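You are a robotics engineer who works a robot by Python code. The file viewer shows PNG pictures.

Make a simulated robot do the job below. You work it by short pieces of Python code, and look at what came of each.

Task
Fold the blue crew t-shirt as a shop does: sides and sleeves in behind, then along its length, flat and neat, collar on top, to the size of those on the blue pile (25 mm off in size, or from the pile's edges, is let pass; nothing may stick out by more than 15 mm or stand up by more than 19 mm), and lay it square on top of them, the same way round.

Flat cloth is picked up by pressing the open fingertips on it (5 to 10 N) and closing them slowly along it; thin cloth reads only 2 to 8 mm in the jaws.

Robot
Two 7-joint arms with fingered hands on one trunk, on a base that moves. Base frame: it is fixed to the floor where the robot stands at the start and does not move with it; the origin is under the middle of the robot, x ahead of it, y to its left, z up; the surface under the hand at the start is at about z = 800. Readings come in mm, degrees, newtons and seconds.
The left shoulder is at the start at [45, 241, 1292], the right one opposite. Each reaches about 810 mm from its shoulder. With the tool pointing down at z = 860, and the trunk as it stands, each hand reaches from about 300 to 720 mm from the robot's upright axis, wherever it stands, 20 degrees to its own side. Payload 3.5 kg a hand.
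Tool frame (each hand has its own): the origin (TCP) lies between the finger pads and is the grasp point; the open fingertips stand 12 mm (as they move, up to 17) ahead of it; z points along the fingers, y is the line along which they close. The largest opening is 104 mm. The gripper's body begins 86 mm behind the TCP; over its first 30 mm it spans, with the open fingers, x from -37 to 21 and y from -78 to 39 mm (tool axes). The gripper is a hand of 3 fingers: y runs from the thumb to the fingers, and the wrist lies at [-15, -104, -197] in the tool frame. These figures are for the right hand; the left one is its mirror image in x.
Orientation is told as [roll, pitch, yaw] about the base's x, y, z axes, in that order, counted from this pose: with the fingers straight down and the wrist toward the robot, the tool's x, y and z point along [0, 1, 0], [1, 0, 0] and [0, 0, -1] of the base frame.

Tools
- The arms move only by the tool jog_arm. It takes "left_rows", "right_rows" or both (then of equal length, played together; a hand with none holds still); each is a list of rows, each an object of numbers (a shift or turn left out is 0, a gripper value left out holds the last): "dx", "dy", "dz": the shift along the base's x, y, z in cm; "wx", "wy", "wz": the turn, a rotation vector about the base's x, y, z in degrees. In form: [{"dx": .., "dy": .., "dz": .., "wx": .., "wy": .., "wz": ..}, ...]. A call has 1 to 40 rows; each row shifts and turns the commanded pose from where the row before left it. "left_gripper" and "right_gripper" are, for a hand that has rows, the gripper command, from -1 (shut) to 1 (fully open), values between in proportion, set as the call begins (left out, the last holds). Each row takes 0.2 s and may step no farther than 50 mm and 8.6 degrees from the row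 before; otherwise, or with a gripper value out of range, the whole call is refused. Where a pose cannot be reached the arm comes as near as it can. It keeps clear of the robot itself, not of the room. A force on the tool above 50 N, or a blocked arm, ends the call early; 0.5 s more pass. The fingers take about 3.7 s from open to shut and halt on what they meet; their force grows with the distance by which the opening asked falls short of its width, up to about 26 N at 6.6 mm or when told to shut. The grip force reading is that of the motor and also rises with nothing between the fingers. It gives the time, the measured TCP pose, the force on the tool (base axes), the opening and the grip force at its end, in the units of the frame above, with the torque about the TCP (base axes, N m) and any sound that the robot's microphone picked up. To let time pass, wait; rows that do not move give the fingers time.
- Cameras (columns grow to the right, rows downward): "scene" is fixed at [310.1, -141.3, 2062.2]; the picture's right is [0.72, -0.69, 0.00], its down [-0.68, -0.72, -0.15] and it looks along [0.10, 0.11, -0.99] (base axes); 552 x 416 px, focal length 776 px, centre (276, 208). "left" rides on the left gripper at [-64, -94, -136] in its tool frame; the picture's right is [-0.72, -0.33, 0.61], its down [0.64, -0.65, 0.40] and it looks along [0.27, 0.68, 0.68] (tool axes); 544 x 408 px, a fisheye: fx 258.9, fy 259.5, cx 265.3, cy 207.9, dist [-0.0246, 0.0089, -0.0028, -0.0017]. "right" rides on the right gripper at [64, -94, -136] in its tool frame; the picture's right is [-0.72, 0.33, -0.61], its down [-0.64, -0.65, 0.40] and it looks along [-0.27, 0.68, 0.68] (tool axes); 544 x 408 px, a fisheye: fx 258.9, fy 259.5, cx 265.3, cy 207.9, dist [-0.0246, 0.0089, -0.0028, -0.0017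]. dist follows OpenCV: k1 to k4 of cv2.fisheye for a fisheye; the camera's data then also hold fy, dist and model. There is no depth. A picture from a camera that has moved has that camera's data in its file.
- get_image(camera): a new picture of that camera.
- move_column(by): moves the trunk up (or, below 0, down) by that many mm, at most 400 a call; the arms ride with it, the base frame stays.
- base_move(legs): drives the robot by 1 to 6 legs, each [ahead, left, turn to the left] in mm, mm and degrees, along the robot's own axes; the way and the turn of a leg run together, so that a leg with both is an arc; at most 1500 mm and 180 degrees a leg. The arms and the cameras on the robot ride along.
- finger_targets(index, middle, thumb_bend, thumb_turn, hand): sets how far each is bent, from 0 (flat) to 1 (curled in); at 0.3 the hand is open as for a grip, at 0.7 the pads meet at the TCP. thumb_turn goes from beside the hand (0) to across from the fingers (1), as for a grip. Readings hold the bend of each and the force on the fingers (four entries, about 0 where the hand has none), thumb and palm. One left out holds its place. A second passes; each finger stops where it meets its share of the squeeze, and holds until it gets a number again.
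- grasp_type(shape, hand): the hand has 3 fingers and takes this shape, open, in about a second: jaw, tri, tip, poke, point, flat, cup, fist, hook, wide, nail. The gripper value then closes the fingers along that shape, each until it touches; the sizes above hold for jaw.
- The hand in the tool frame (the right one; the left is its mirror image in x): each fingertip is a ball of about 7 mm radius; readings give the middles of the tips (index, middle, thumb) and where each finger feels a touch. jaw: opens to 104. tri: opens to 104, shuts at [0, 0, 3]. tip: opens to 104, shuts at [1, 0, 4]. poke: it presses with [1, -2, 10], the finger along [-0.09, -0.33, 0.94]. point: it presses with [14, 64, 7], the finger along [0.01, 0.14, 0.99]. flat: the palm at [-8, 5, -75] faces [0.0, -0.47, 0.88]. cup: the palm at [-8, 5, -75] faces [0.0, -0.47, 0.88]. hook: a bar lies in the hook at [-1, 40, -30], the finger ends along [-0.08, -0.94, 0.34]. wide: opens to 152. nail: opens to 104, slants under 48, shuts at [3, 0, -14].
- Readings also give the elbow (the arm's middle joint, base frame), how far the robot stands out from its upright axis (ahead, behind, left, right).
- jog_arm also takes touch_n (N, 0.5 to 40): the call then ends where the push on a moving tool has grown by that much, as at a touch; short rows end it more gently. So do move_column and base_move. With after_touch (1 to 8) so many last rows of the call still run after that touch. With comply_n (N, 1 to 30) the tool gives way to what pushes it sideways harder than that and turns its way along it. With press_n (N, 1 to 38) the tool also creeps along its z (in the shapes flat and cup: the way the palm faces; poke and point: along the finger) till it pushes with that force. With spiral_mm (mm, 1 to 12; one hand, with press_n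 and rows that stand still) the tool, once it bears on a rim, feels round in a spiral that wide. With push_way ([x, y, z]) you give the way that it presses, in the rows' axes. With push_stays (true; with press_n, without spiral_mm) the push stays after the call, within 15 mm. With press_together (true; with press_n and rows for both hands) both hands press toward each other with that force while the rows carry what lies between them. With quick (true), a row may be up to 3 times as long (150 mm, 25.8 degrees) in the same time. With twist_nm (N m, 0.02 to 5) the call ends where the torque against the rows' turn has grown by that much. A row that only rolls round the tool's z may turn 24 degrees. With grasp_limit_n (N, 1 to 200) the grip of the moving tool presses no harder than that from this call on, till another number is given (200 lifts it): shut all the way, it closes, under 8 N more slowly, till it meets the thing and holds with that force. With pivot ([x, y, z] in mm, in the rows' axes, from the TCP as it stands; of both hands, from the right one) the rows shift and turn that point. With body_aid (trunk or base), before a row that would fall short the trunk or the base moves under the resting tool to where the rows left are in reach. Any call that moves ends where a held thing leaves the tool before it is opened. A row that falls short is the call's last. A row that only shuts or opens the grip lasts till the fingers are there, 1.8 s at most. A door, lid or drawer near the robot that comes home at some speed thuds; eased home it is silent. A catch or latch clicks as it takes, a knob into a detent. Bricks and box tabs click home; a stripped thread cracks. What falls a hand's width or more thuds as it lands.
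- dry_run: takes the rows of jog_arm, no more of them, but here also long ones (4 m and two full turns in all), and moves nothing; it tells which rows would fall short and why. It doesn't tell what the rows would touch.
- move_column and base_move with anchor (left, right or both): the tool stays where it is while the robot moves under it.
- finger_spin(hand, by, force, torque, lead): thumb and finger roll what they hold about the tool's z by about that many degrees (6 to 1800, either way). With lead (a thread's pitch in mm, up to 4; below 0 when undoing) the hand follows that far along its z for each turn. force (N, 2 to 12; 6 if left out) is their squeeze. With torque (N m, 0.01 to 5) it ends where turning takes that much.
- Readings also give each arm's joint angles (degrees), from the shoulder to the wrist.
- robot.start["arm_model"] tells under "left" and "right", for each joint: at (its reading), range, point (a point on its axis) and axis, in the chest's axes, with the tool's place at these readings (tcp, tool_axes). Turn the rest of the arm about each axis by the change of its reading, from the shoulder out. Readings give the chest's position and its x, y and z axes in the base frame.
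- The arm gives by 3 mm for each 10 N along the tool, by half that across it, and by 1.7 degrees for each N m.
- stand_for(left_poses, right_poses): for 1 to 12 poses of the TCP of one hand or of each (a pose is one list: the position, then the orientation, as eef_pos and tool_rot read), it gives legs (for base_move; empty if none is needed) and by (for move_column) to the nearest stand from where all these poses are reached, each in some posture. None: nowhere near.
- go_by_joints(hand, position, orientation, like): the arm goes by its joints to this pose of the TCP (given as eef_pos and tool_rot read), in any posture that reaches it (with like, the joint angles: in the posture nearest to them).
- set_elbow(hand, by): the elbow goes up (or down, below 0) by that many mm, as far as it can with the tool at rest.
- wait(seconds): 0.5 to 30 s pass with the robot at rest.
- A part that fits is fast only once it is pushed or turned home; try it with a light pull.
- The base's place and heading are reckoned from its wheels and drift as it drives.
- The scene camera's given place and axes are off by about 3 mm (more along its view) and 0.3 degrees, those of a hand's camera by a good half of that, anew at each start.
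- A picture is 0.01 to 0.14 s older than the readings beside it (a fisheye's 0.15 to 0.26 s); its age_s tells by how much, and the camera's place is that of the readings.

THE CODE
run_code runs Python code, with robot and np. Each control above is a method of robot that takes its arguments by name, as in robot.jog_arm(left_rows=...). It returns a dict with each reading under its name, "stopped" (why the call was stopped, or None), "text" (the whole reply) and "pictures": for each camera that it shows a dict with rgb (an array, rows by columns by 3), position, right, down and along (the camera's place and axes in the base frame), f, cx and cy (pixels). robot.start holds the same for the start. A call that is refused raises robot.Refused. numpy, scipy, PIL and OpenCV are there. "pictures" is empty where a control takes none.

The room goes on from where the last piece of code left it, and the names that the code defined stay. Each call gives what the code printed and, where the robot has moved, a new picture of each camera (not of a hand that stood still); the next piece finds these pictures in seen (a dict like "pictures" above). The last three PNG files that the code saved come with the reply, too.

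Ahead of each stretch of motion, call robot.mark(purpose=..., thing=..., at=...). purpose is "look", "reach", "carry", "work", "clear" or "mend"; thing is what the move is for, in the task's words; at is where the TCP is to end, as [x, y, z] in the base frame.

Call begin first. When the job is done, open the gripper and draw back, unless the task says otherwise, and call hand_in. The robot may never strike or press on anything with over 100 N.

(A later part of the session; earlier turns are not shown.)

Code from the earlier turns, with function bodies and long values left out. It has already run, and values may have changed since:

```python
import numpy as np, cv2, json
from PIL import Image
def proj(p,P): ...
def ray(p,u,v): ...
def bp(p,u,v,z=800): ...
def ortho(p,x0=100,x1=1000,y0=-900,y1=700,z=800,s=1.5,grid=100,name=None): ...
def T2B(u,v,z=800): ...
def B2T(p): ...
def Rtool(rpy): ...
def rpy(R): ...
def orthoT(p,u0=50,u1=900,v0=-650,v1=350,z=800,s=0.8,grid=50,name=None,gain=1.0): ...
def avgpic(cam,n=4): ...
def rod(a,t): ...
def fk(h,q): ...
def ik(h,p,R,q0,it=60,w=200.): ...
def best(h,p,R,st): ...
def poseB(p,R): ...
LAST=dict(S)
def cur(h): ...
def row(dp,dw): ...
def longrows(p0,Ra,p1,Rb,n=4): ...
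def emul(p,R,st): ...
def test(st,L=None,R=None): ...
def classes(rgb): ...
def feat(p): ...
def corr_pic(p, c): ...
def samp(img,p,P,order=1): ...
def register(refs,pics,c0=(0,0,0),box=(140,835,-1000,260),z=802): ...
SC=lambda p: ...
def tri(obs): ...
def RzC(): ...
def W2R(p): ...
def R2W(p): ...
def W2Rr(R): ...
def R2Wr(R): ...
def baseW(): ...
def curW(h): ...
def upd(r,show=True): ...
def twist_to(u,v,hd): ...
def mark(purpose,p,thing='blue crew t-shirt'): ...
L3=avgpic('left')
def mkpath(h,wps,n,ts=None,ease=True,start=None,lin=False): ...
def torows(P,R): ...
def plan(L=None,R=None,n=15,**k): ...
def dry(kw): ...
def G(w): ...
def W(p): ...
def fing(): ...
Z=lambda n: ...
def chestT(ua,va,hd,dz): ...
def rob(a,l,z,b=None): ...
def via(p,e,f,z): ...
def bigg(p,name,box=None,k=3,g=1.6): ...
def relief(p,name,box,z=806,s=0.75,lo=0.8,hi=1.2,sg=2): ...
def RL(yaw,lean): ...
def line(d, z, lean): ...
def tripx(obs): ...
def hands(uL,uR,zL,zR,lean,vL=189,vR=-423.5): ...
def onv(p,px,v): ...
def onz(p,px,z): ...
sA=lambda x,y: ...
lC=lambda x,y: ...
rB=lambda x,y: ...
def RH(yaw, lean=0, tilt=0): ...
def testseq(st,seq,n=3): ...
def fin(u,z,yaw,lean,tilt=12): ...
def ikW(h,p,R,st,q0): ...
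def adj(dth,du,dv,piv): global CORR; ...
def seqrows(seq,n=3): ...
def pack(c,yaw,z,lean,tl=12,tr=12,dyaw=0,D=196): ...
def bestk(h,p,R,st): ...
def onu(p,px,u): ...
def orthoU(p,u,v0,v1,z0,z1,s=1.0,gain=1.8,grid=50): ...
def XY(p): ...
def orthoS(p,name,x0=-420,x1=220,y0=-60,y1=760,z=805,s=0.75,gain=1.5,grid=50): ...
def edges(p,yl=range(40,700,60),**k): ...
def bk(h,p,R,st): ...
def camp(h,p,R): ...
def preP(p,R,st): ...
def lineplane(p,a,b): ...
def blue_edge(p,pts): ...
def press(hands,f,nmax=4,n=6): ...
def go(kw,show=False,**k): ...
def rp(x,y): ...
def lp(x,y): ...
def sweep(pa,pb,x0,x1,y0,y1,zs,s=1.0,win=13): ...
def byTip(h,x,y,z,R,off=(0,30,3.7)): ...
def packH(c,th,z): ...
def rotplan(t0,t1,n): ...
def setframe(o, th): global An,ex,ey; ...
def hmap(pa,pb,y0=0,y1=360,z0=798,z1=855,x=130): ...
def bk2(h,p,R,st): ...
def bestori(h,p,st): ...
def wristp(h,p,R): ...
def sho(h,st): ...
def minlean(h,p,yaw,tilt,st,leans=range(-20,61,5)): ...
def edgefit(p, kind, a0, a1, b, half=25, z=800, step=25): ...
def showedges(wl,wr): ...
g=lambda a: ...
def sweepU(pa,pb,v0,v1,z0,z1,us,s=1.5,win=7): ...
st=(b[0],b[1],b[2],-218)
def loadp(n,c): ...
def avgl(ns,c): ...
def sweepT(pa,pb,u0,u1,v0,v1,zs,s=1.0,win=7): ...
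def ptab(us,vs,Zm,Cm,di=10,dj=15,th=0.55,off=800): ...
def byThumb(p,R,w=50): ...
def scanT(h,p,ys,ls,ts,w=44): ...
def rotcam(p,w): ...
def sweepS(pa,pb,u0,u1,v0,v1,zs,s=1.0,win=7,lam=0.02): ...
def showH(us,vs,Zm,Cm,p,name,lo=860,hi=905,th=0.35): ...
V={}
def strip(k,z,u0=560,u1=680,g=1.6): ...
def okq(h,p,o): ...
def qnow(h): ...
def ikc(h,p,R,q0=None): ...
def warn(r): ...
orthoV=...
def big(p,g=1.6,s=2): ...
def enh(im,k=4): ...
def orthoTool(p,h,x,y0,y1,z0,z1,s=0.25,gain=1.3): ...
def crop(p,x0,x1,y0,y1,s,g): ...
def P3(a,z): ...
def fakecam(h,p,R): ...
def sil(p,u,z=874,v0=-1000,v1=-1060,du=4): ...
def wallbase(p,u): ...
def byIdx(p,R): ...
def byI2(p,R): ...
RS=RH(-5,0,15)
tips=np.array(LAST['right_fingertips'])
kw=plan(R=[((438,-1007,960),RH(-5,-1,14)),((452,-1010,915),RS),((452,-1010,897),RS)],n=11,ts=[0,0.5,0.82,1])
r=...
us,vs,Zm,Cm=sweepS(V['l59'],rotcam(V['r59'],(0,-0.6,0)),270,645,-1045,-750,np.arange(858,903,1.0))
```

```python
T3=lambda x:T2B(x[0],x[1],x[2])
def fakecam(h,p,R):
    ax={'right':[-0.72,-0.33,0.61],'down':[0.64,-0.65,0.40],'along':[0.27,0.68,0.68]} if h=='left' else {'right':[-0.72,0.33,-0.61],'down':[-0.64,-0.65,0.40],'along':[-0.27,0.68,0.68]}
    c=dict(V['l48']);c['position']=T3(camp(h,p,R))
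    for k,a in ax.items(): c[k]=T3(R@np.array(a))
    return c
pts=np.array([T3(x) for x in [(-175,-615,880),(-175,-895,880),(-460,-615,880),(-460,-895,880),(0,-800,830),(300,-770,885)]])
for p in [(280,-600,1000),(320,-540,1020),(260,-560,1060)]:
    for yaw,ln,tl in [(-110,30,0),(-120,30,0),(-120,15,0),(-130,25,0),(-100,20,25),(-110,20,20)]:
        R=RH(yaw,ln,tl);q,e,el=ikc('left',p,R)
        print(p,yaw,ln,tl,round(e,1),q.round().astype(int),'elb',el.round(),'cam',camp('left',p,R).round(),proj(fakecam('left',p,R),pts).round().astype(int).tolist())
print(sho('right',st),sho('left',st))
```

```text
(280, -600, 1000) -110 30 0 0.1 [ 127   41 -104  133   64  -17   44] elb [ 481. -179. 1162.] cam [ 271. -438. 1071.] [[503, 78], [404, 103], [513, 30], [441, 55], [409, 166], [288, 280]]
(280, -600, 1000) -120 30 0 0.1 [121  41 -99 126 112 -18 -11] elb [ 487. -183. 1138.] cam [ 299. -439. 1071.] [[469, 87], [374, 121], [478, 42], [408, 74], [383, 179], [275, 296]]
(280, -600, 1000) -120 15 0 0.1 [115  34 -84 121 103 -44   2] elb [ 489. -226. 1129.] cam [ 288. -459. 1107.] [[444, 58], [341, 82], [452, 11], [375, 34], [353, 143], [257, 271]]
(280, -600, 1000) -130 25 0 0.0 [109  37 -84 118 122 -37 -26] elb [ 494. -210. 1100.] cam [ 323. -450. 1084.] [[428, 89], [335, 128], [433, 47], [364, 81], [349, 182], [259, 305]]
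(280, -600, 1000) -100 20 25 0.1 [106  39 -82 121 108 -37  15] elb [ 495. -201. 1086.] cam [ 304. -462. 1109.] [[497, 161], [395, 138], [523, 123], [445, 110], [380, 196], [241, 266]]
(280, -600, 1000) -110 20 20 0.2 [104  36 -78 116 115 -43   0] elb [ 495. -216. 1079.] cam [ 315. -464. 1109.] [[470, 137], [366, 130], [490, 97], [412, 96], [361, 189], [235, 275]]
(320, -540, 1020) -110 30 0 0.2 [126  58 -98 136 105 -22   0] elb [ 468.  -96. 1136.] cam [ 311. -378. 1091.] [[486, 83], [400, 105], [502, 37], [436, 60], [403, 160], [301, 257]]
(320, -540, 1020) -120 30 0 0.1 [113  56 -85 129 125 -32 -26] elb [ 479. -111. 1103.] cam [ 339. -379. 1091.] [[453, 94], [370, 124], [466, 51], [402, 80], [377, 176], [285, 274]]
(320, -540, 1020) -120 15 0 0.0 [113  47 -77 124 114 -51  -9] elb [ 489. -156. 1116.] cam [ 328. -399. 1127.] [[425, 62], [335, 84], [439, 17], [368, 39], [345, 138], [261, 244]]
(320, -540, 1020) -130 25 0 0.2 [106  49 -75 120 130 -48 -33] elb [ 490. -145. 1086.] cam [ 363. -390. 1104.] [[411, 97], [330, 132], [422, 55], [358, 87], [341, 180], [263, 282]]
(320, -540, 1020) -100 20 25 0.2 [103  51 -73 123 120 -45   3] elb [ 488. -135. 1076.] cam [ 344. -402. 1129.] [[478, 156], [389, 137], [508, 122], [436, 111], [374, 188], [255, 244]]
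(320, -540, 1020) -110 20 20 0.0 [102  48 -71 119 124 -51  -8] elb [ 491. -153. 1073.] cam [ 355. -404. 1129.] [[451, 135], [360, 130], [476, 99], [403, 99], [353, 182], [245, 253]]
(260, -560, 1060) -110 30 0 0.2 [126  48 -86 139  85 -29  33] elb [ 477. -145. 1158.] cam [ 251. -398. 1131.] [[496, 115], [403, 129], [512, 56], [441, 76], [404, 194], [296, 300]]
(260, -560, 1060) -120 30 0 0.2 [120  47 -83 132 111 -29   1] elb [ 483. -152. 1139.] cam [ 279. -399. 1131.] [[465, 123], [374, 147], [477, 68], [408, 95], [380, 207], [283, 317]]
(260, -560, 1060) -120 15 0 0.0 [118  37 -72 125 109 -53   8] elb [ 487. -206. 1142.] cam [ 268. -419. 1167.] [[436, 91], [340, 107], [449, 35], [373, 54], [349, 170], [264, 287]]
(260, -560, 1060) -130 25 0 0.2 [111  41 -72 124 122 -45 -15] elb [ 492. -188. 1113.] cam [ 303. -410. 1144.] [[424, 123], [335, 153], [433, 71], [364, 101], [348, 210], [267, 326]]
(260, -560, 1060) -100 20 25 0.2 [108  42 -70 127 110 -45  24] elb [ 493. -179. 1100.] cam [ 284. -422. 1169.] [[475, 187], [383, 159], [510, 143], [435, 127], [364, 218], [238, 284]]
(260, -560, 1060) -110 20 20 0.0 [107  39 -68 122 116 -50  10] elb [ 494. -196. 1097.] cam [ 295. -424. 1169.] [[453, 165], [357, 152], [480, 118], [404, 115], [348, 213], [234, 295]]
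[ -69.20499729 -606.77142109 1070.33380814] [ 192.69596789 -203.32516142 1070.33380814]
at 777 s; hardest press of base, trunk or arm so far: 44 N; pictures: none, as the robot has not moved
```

```python
mark('clear',(330,-590,975))
r=robot.grasp_type(shape='jaw',hand='right');upd(r,False)
kw=plan(L=[((365,-660,1035),RH(-58,12,13)),((330,-590,975),RH(-112,25,15))],R=[((375,-965,1090),RH(-8,-2,9)),((345,-925,1115),RH(-12,0,5))],n=17,ts=[0,0.5,1])
if dry(kw):
    r=go(kw,True,left_gripper=1,right_gripper=1);warn(r)
V['l60']=W(avgpic('left',8));V['r60']=W(avgpic('right',8))
Image.fromarray(big(V['l60'],1.3)).save('a.png');Image.fromarray(big(V['r60'],1.5)).save('c.png')
Image.fromarray(np.hstack([orthoT(p,-800,200,-1150,-450,880,1.2,50,None,1.2) for p in (L3,V['l60'])])).save('b.png')
```

```text
left_rows max step 13.7 7.4
right_rows max step 7.5 0.8
every row is in reach
t 781.4 stopped None baseW [ -28.9 -346.5  -33. ] chest [  50. -397. 1077.] pitch 14.7
  left [ 330.  -590.1  975.4] rot [ -15.   -25.2 -111.9] F [ 1.1 -0.2 -0.1] w 96.0 gf 0.2 elb [ 498. -183. 1043.] q [ 96  43 -74 116 116 -43 -15]
  right [ 344.7 -925.1 1115.3] rot [ -5.2   0.1 -12.3] F [ 0.2 -0.3 -0.1] w 98.9 gf 0.1 elb [  49. -887. 1113.] q [ 110   38  -46   78   68 -102    8]
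['hardest press of base, trunk or arm so far: 44 N']
at 791 s; hardest press of base, trunk or arm so far: 44 N; pictures: scene, right, left, a.png, c.png, b.png
```

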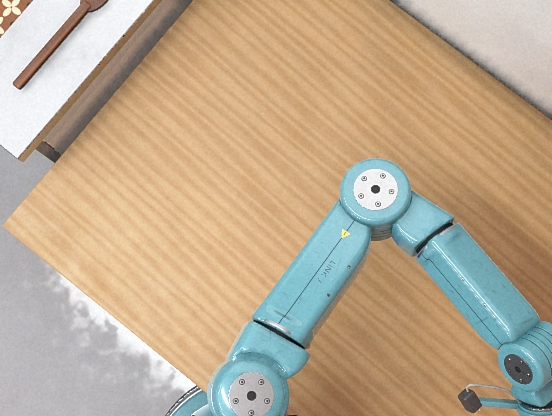

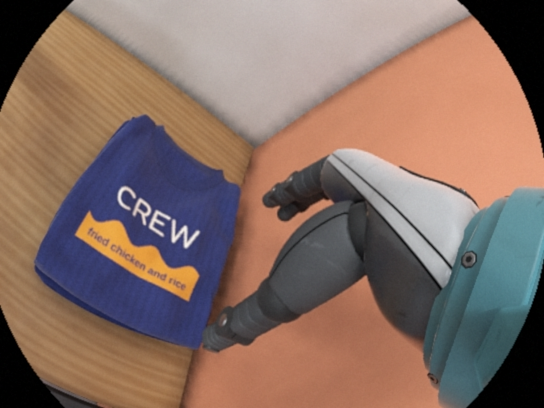

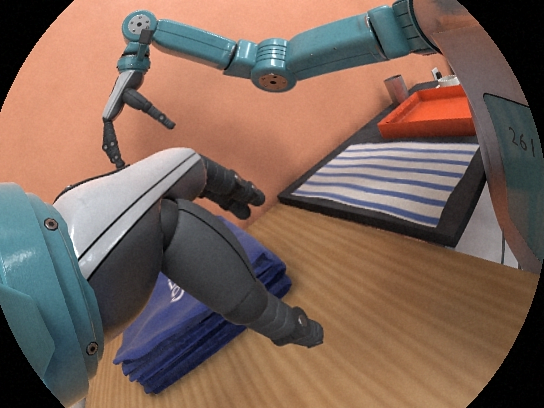

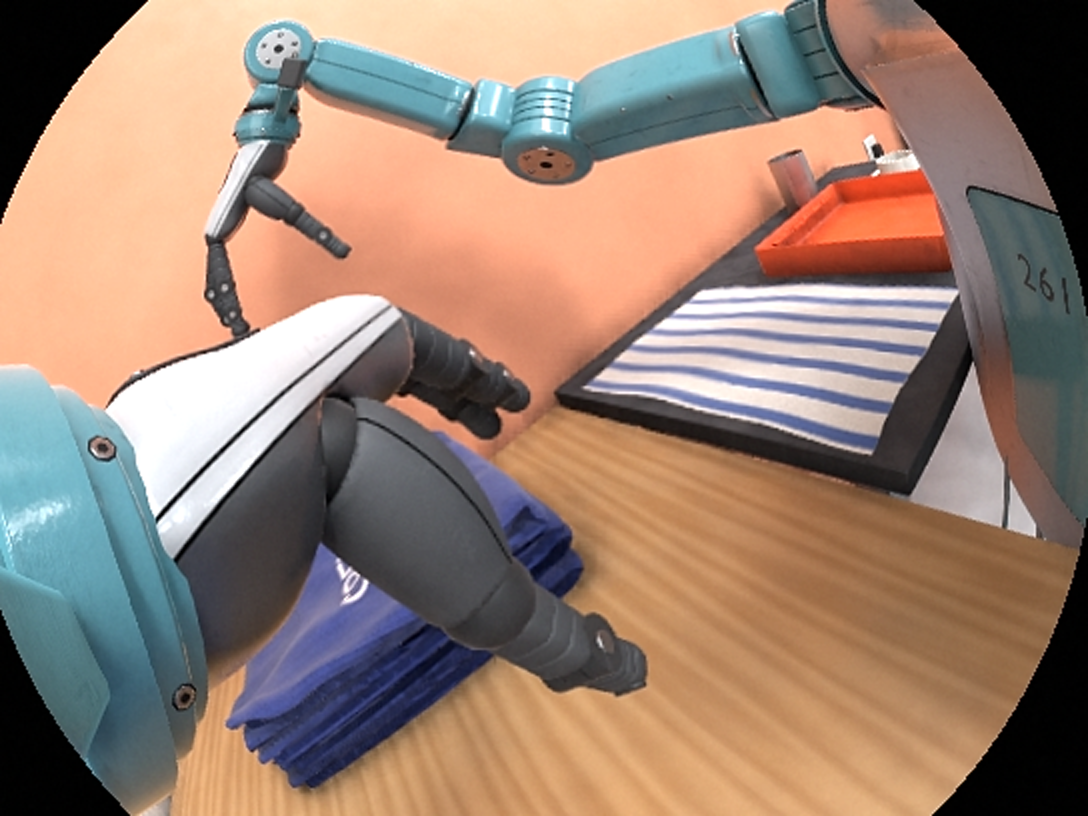

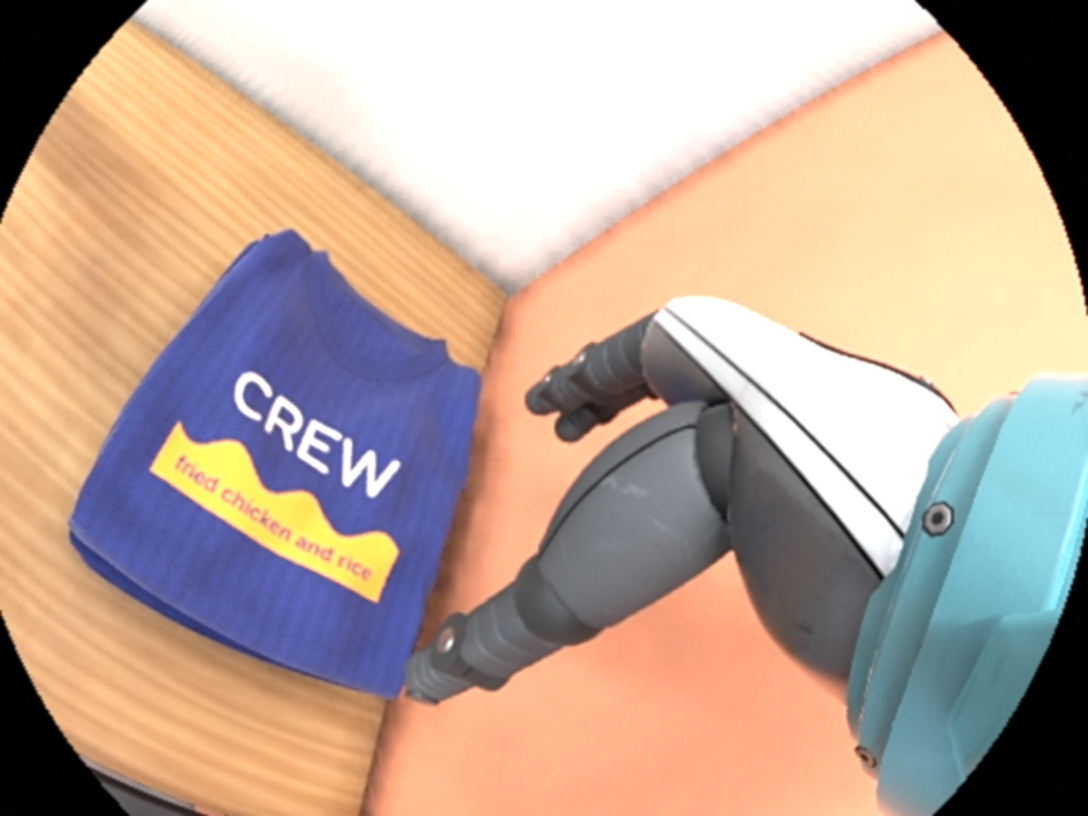

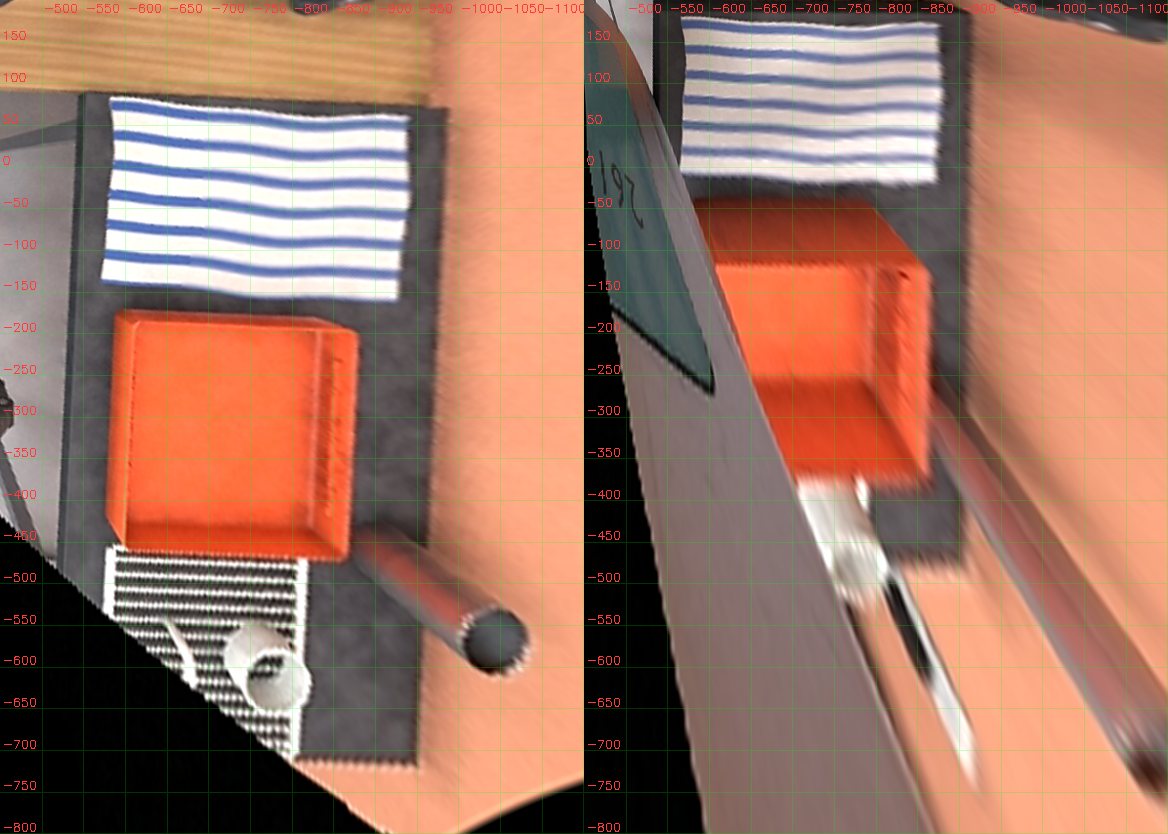

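```python
Image.fromarray(np.vstack([np.hstack([orthoT(p,-600,160,-1150,-500,z,1.25,50,None,1.2) for p in (L3,V['l60'])]) for z in (825,868)])).save('a.png')
Image.fromarray(orthoT(V['r60'],240,680,-1080,-710,876,0.45,20,None,1.7)).save('b.png')
Image.fromarray(orthoV(V['l60'],-765,250,660,790,930,0.33,2.2)).save('c.png')
print(B2T(np.array(V['l60']['position'])),B2T(np.array(V['r60']['position'])))
```

```text
[ 361.23595052 -443.57266396 1068.5       ] [ 268.90929907 -831.00901929 1244.7       ]
at 791 s; hardest press of base, trunk or arm so far: 44 N; pictures: a.png, b.png, c.png
```

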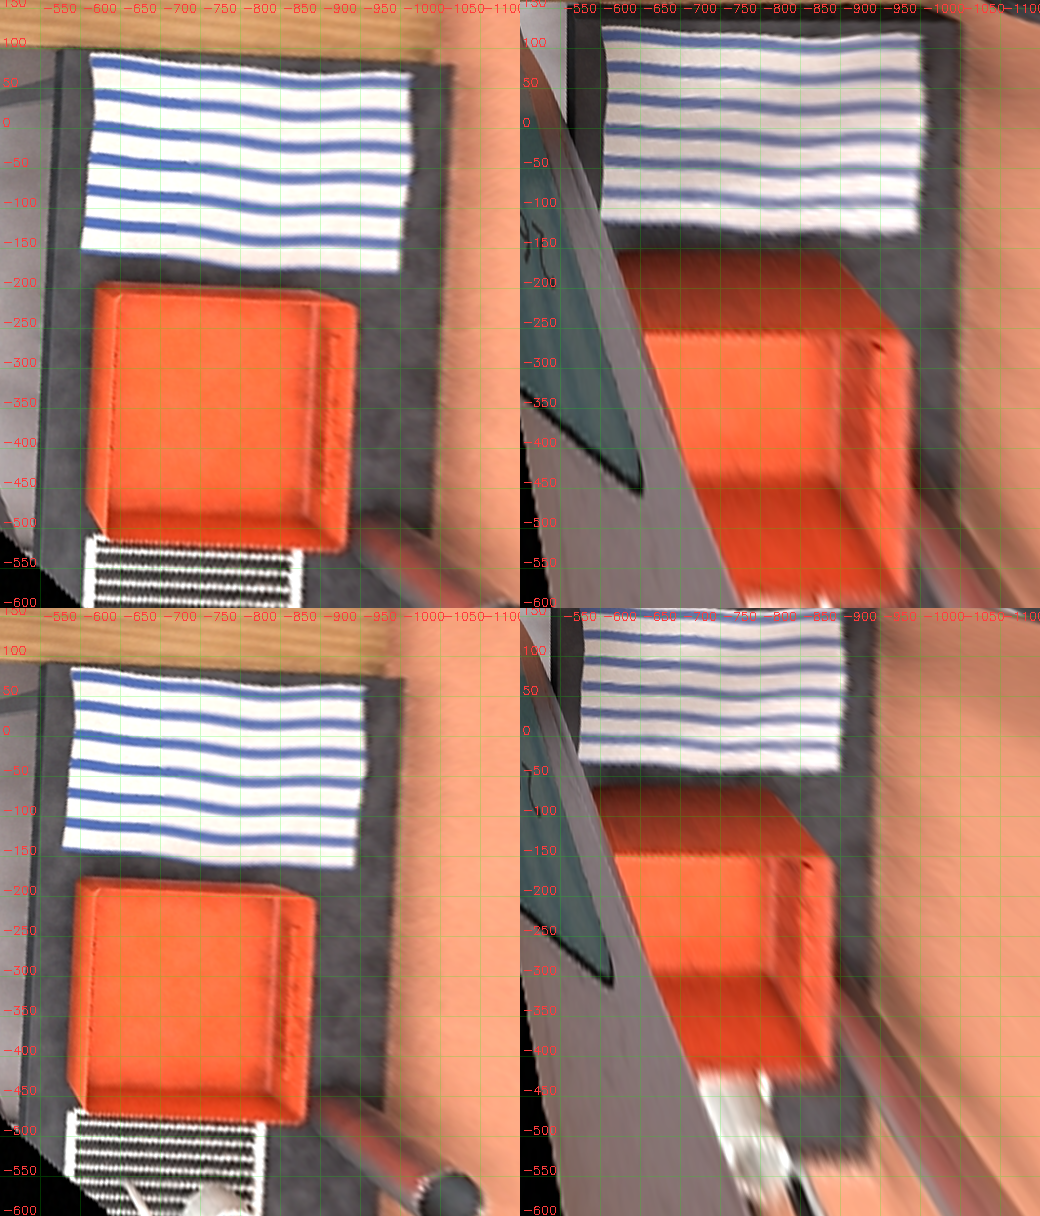

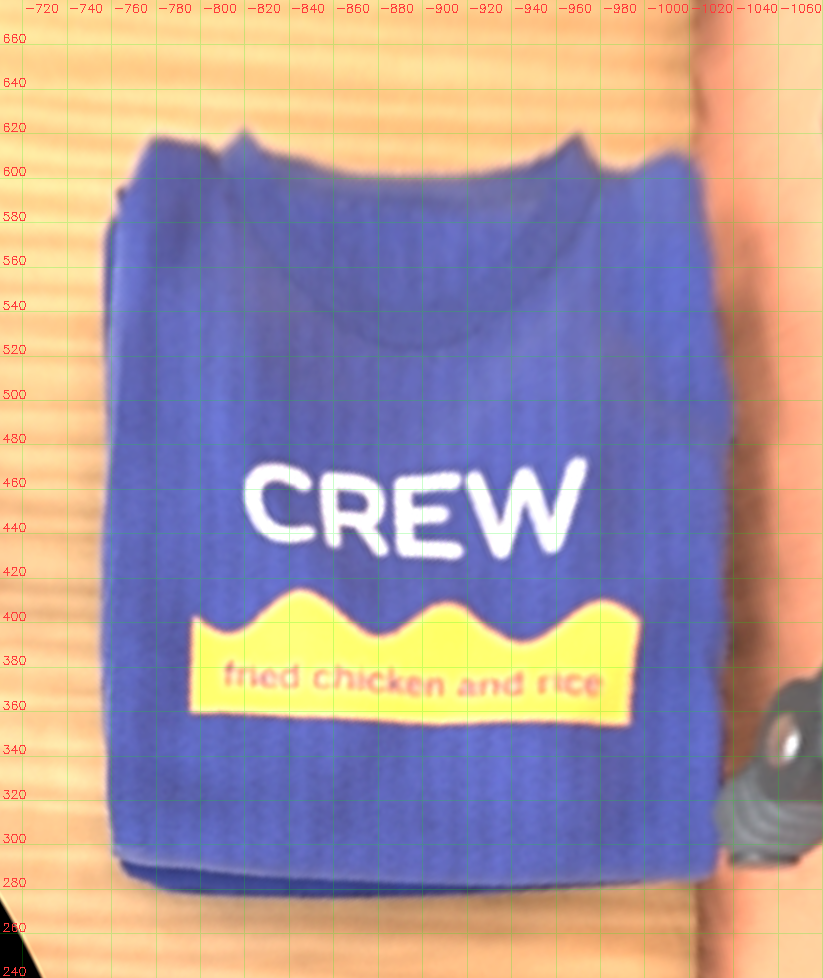

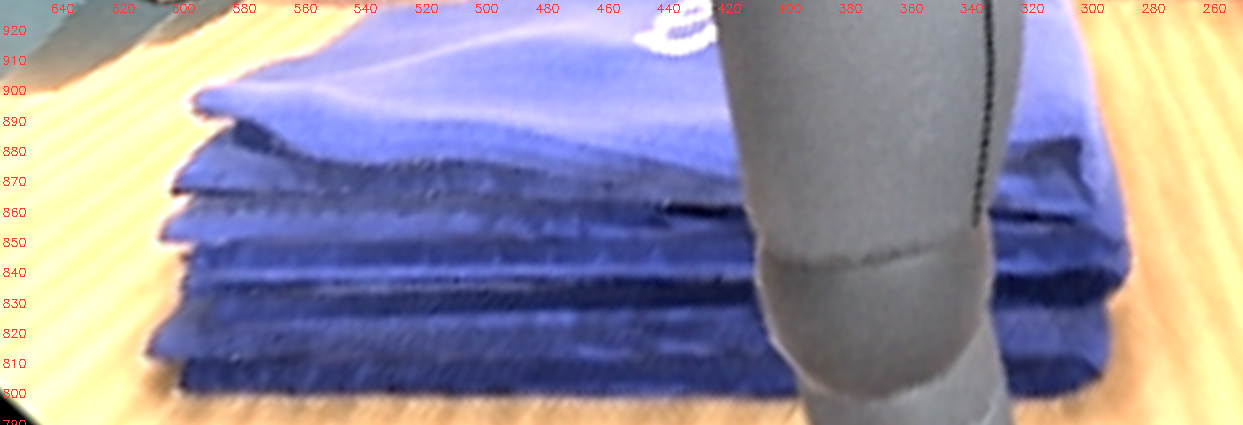

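Request:
hand_in()

```text
Handed in.
```

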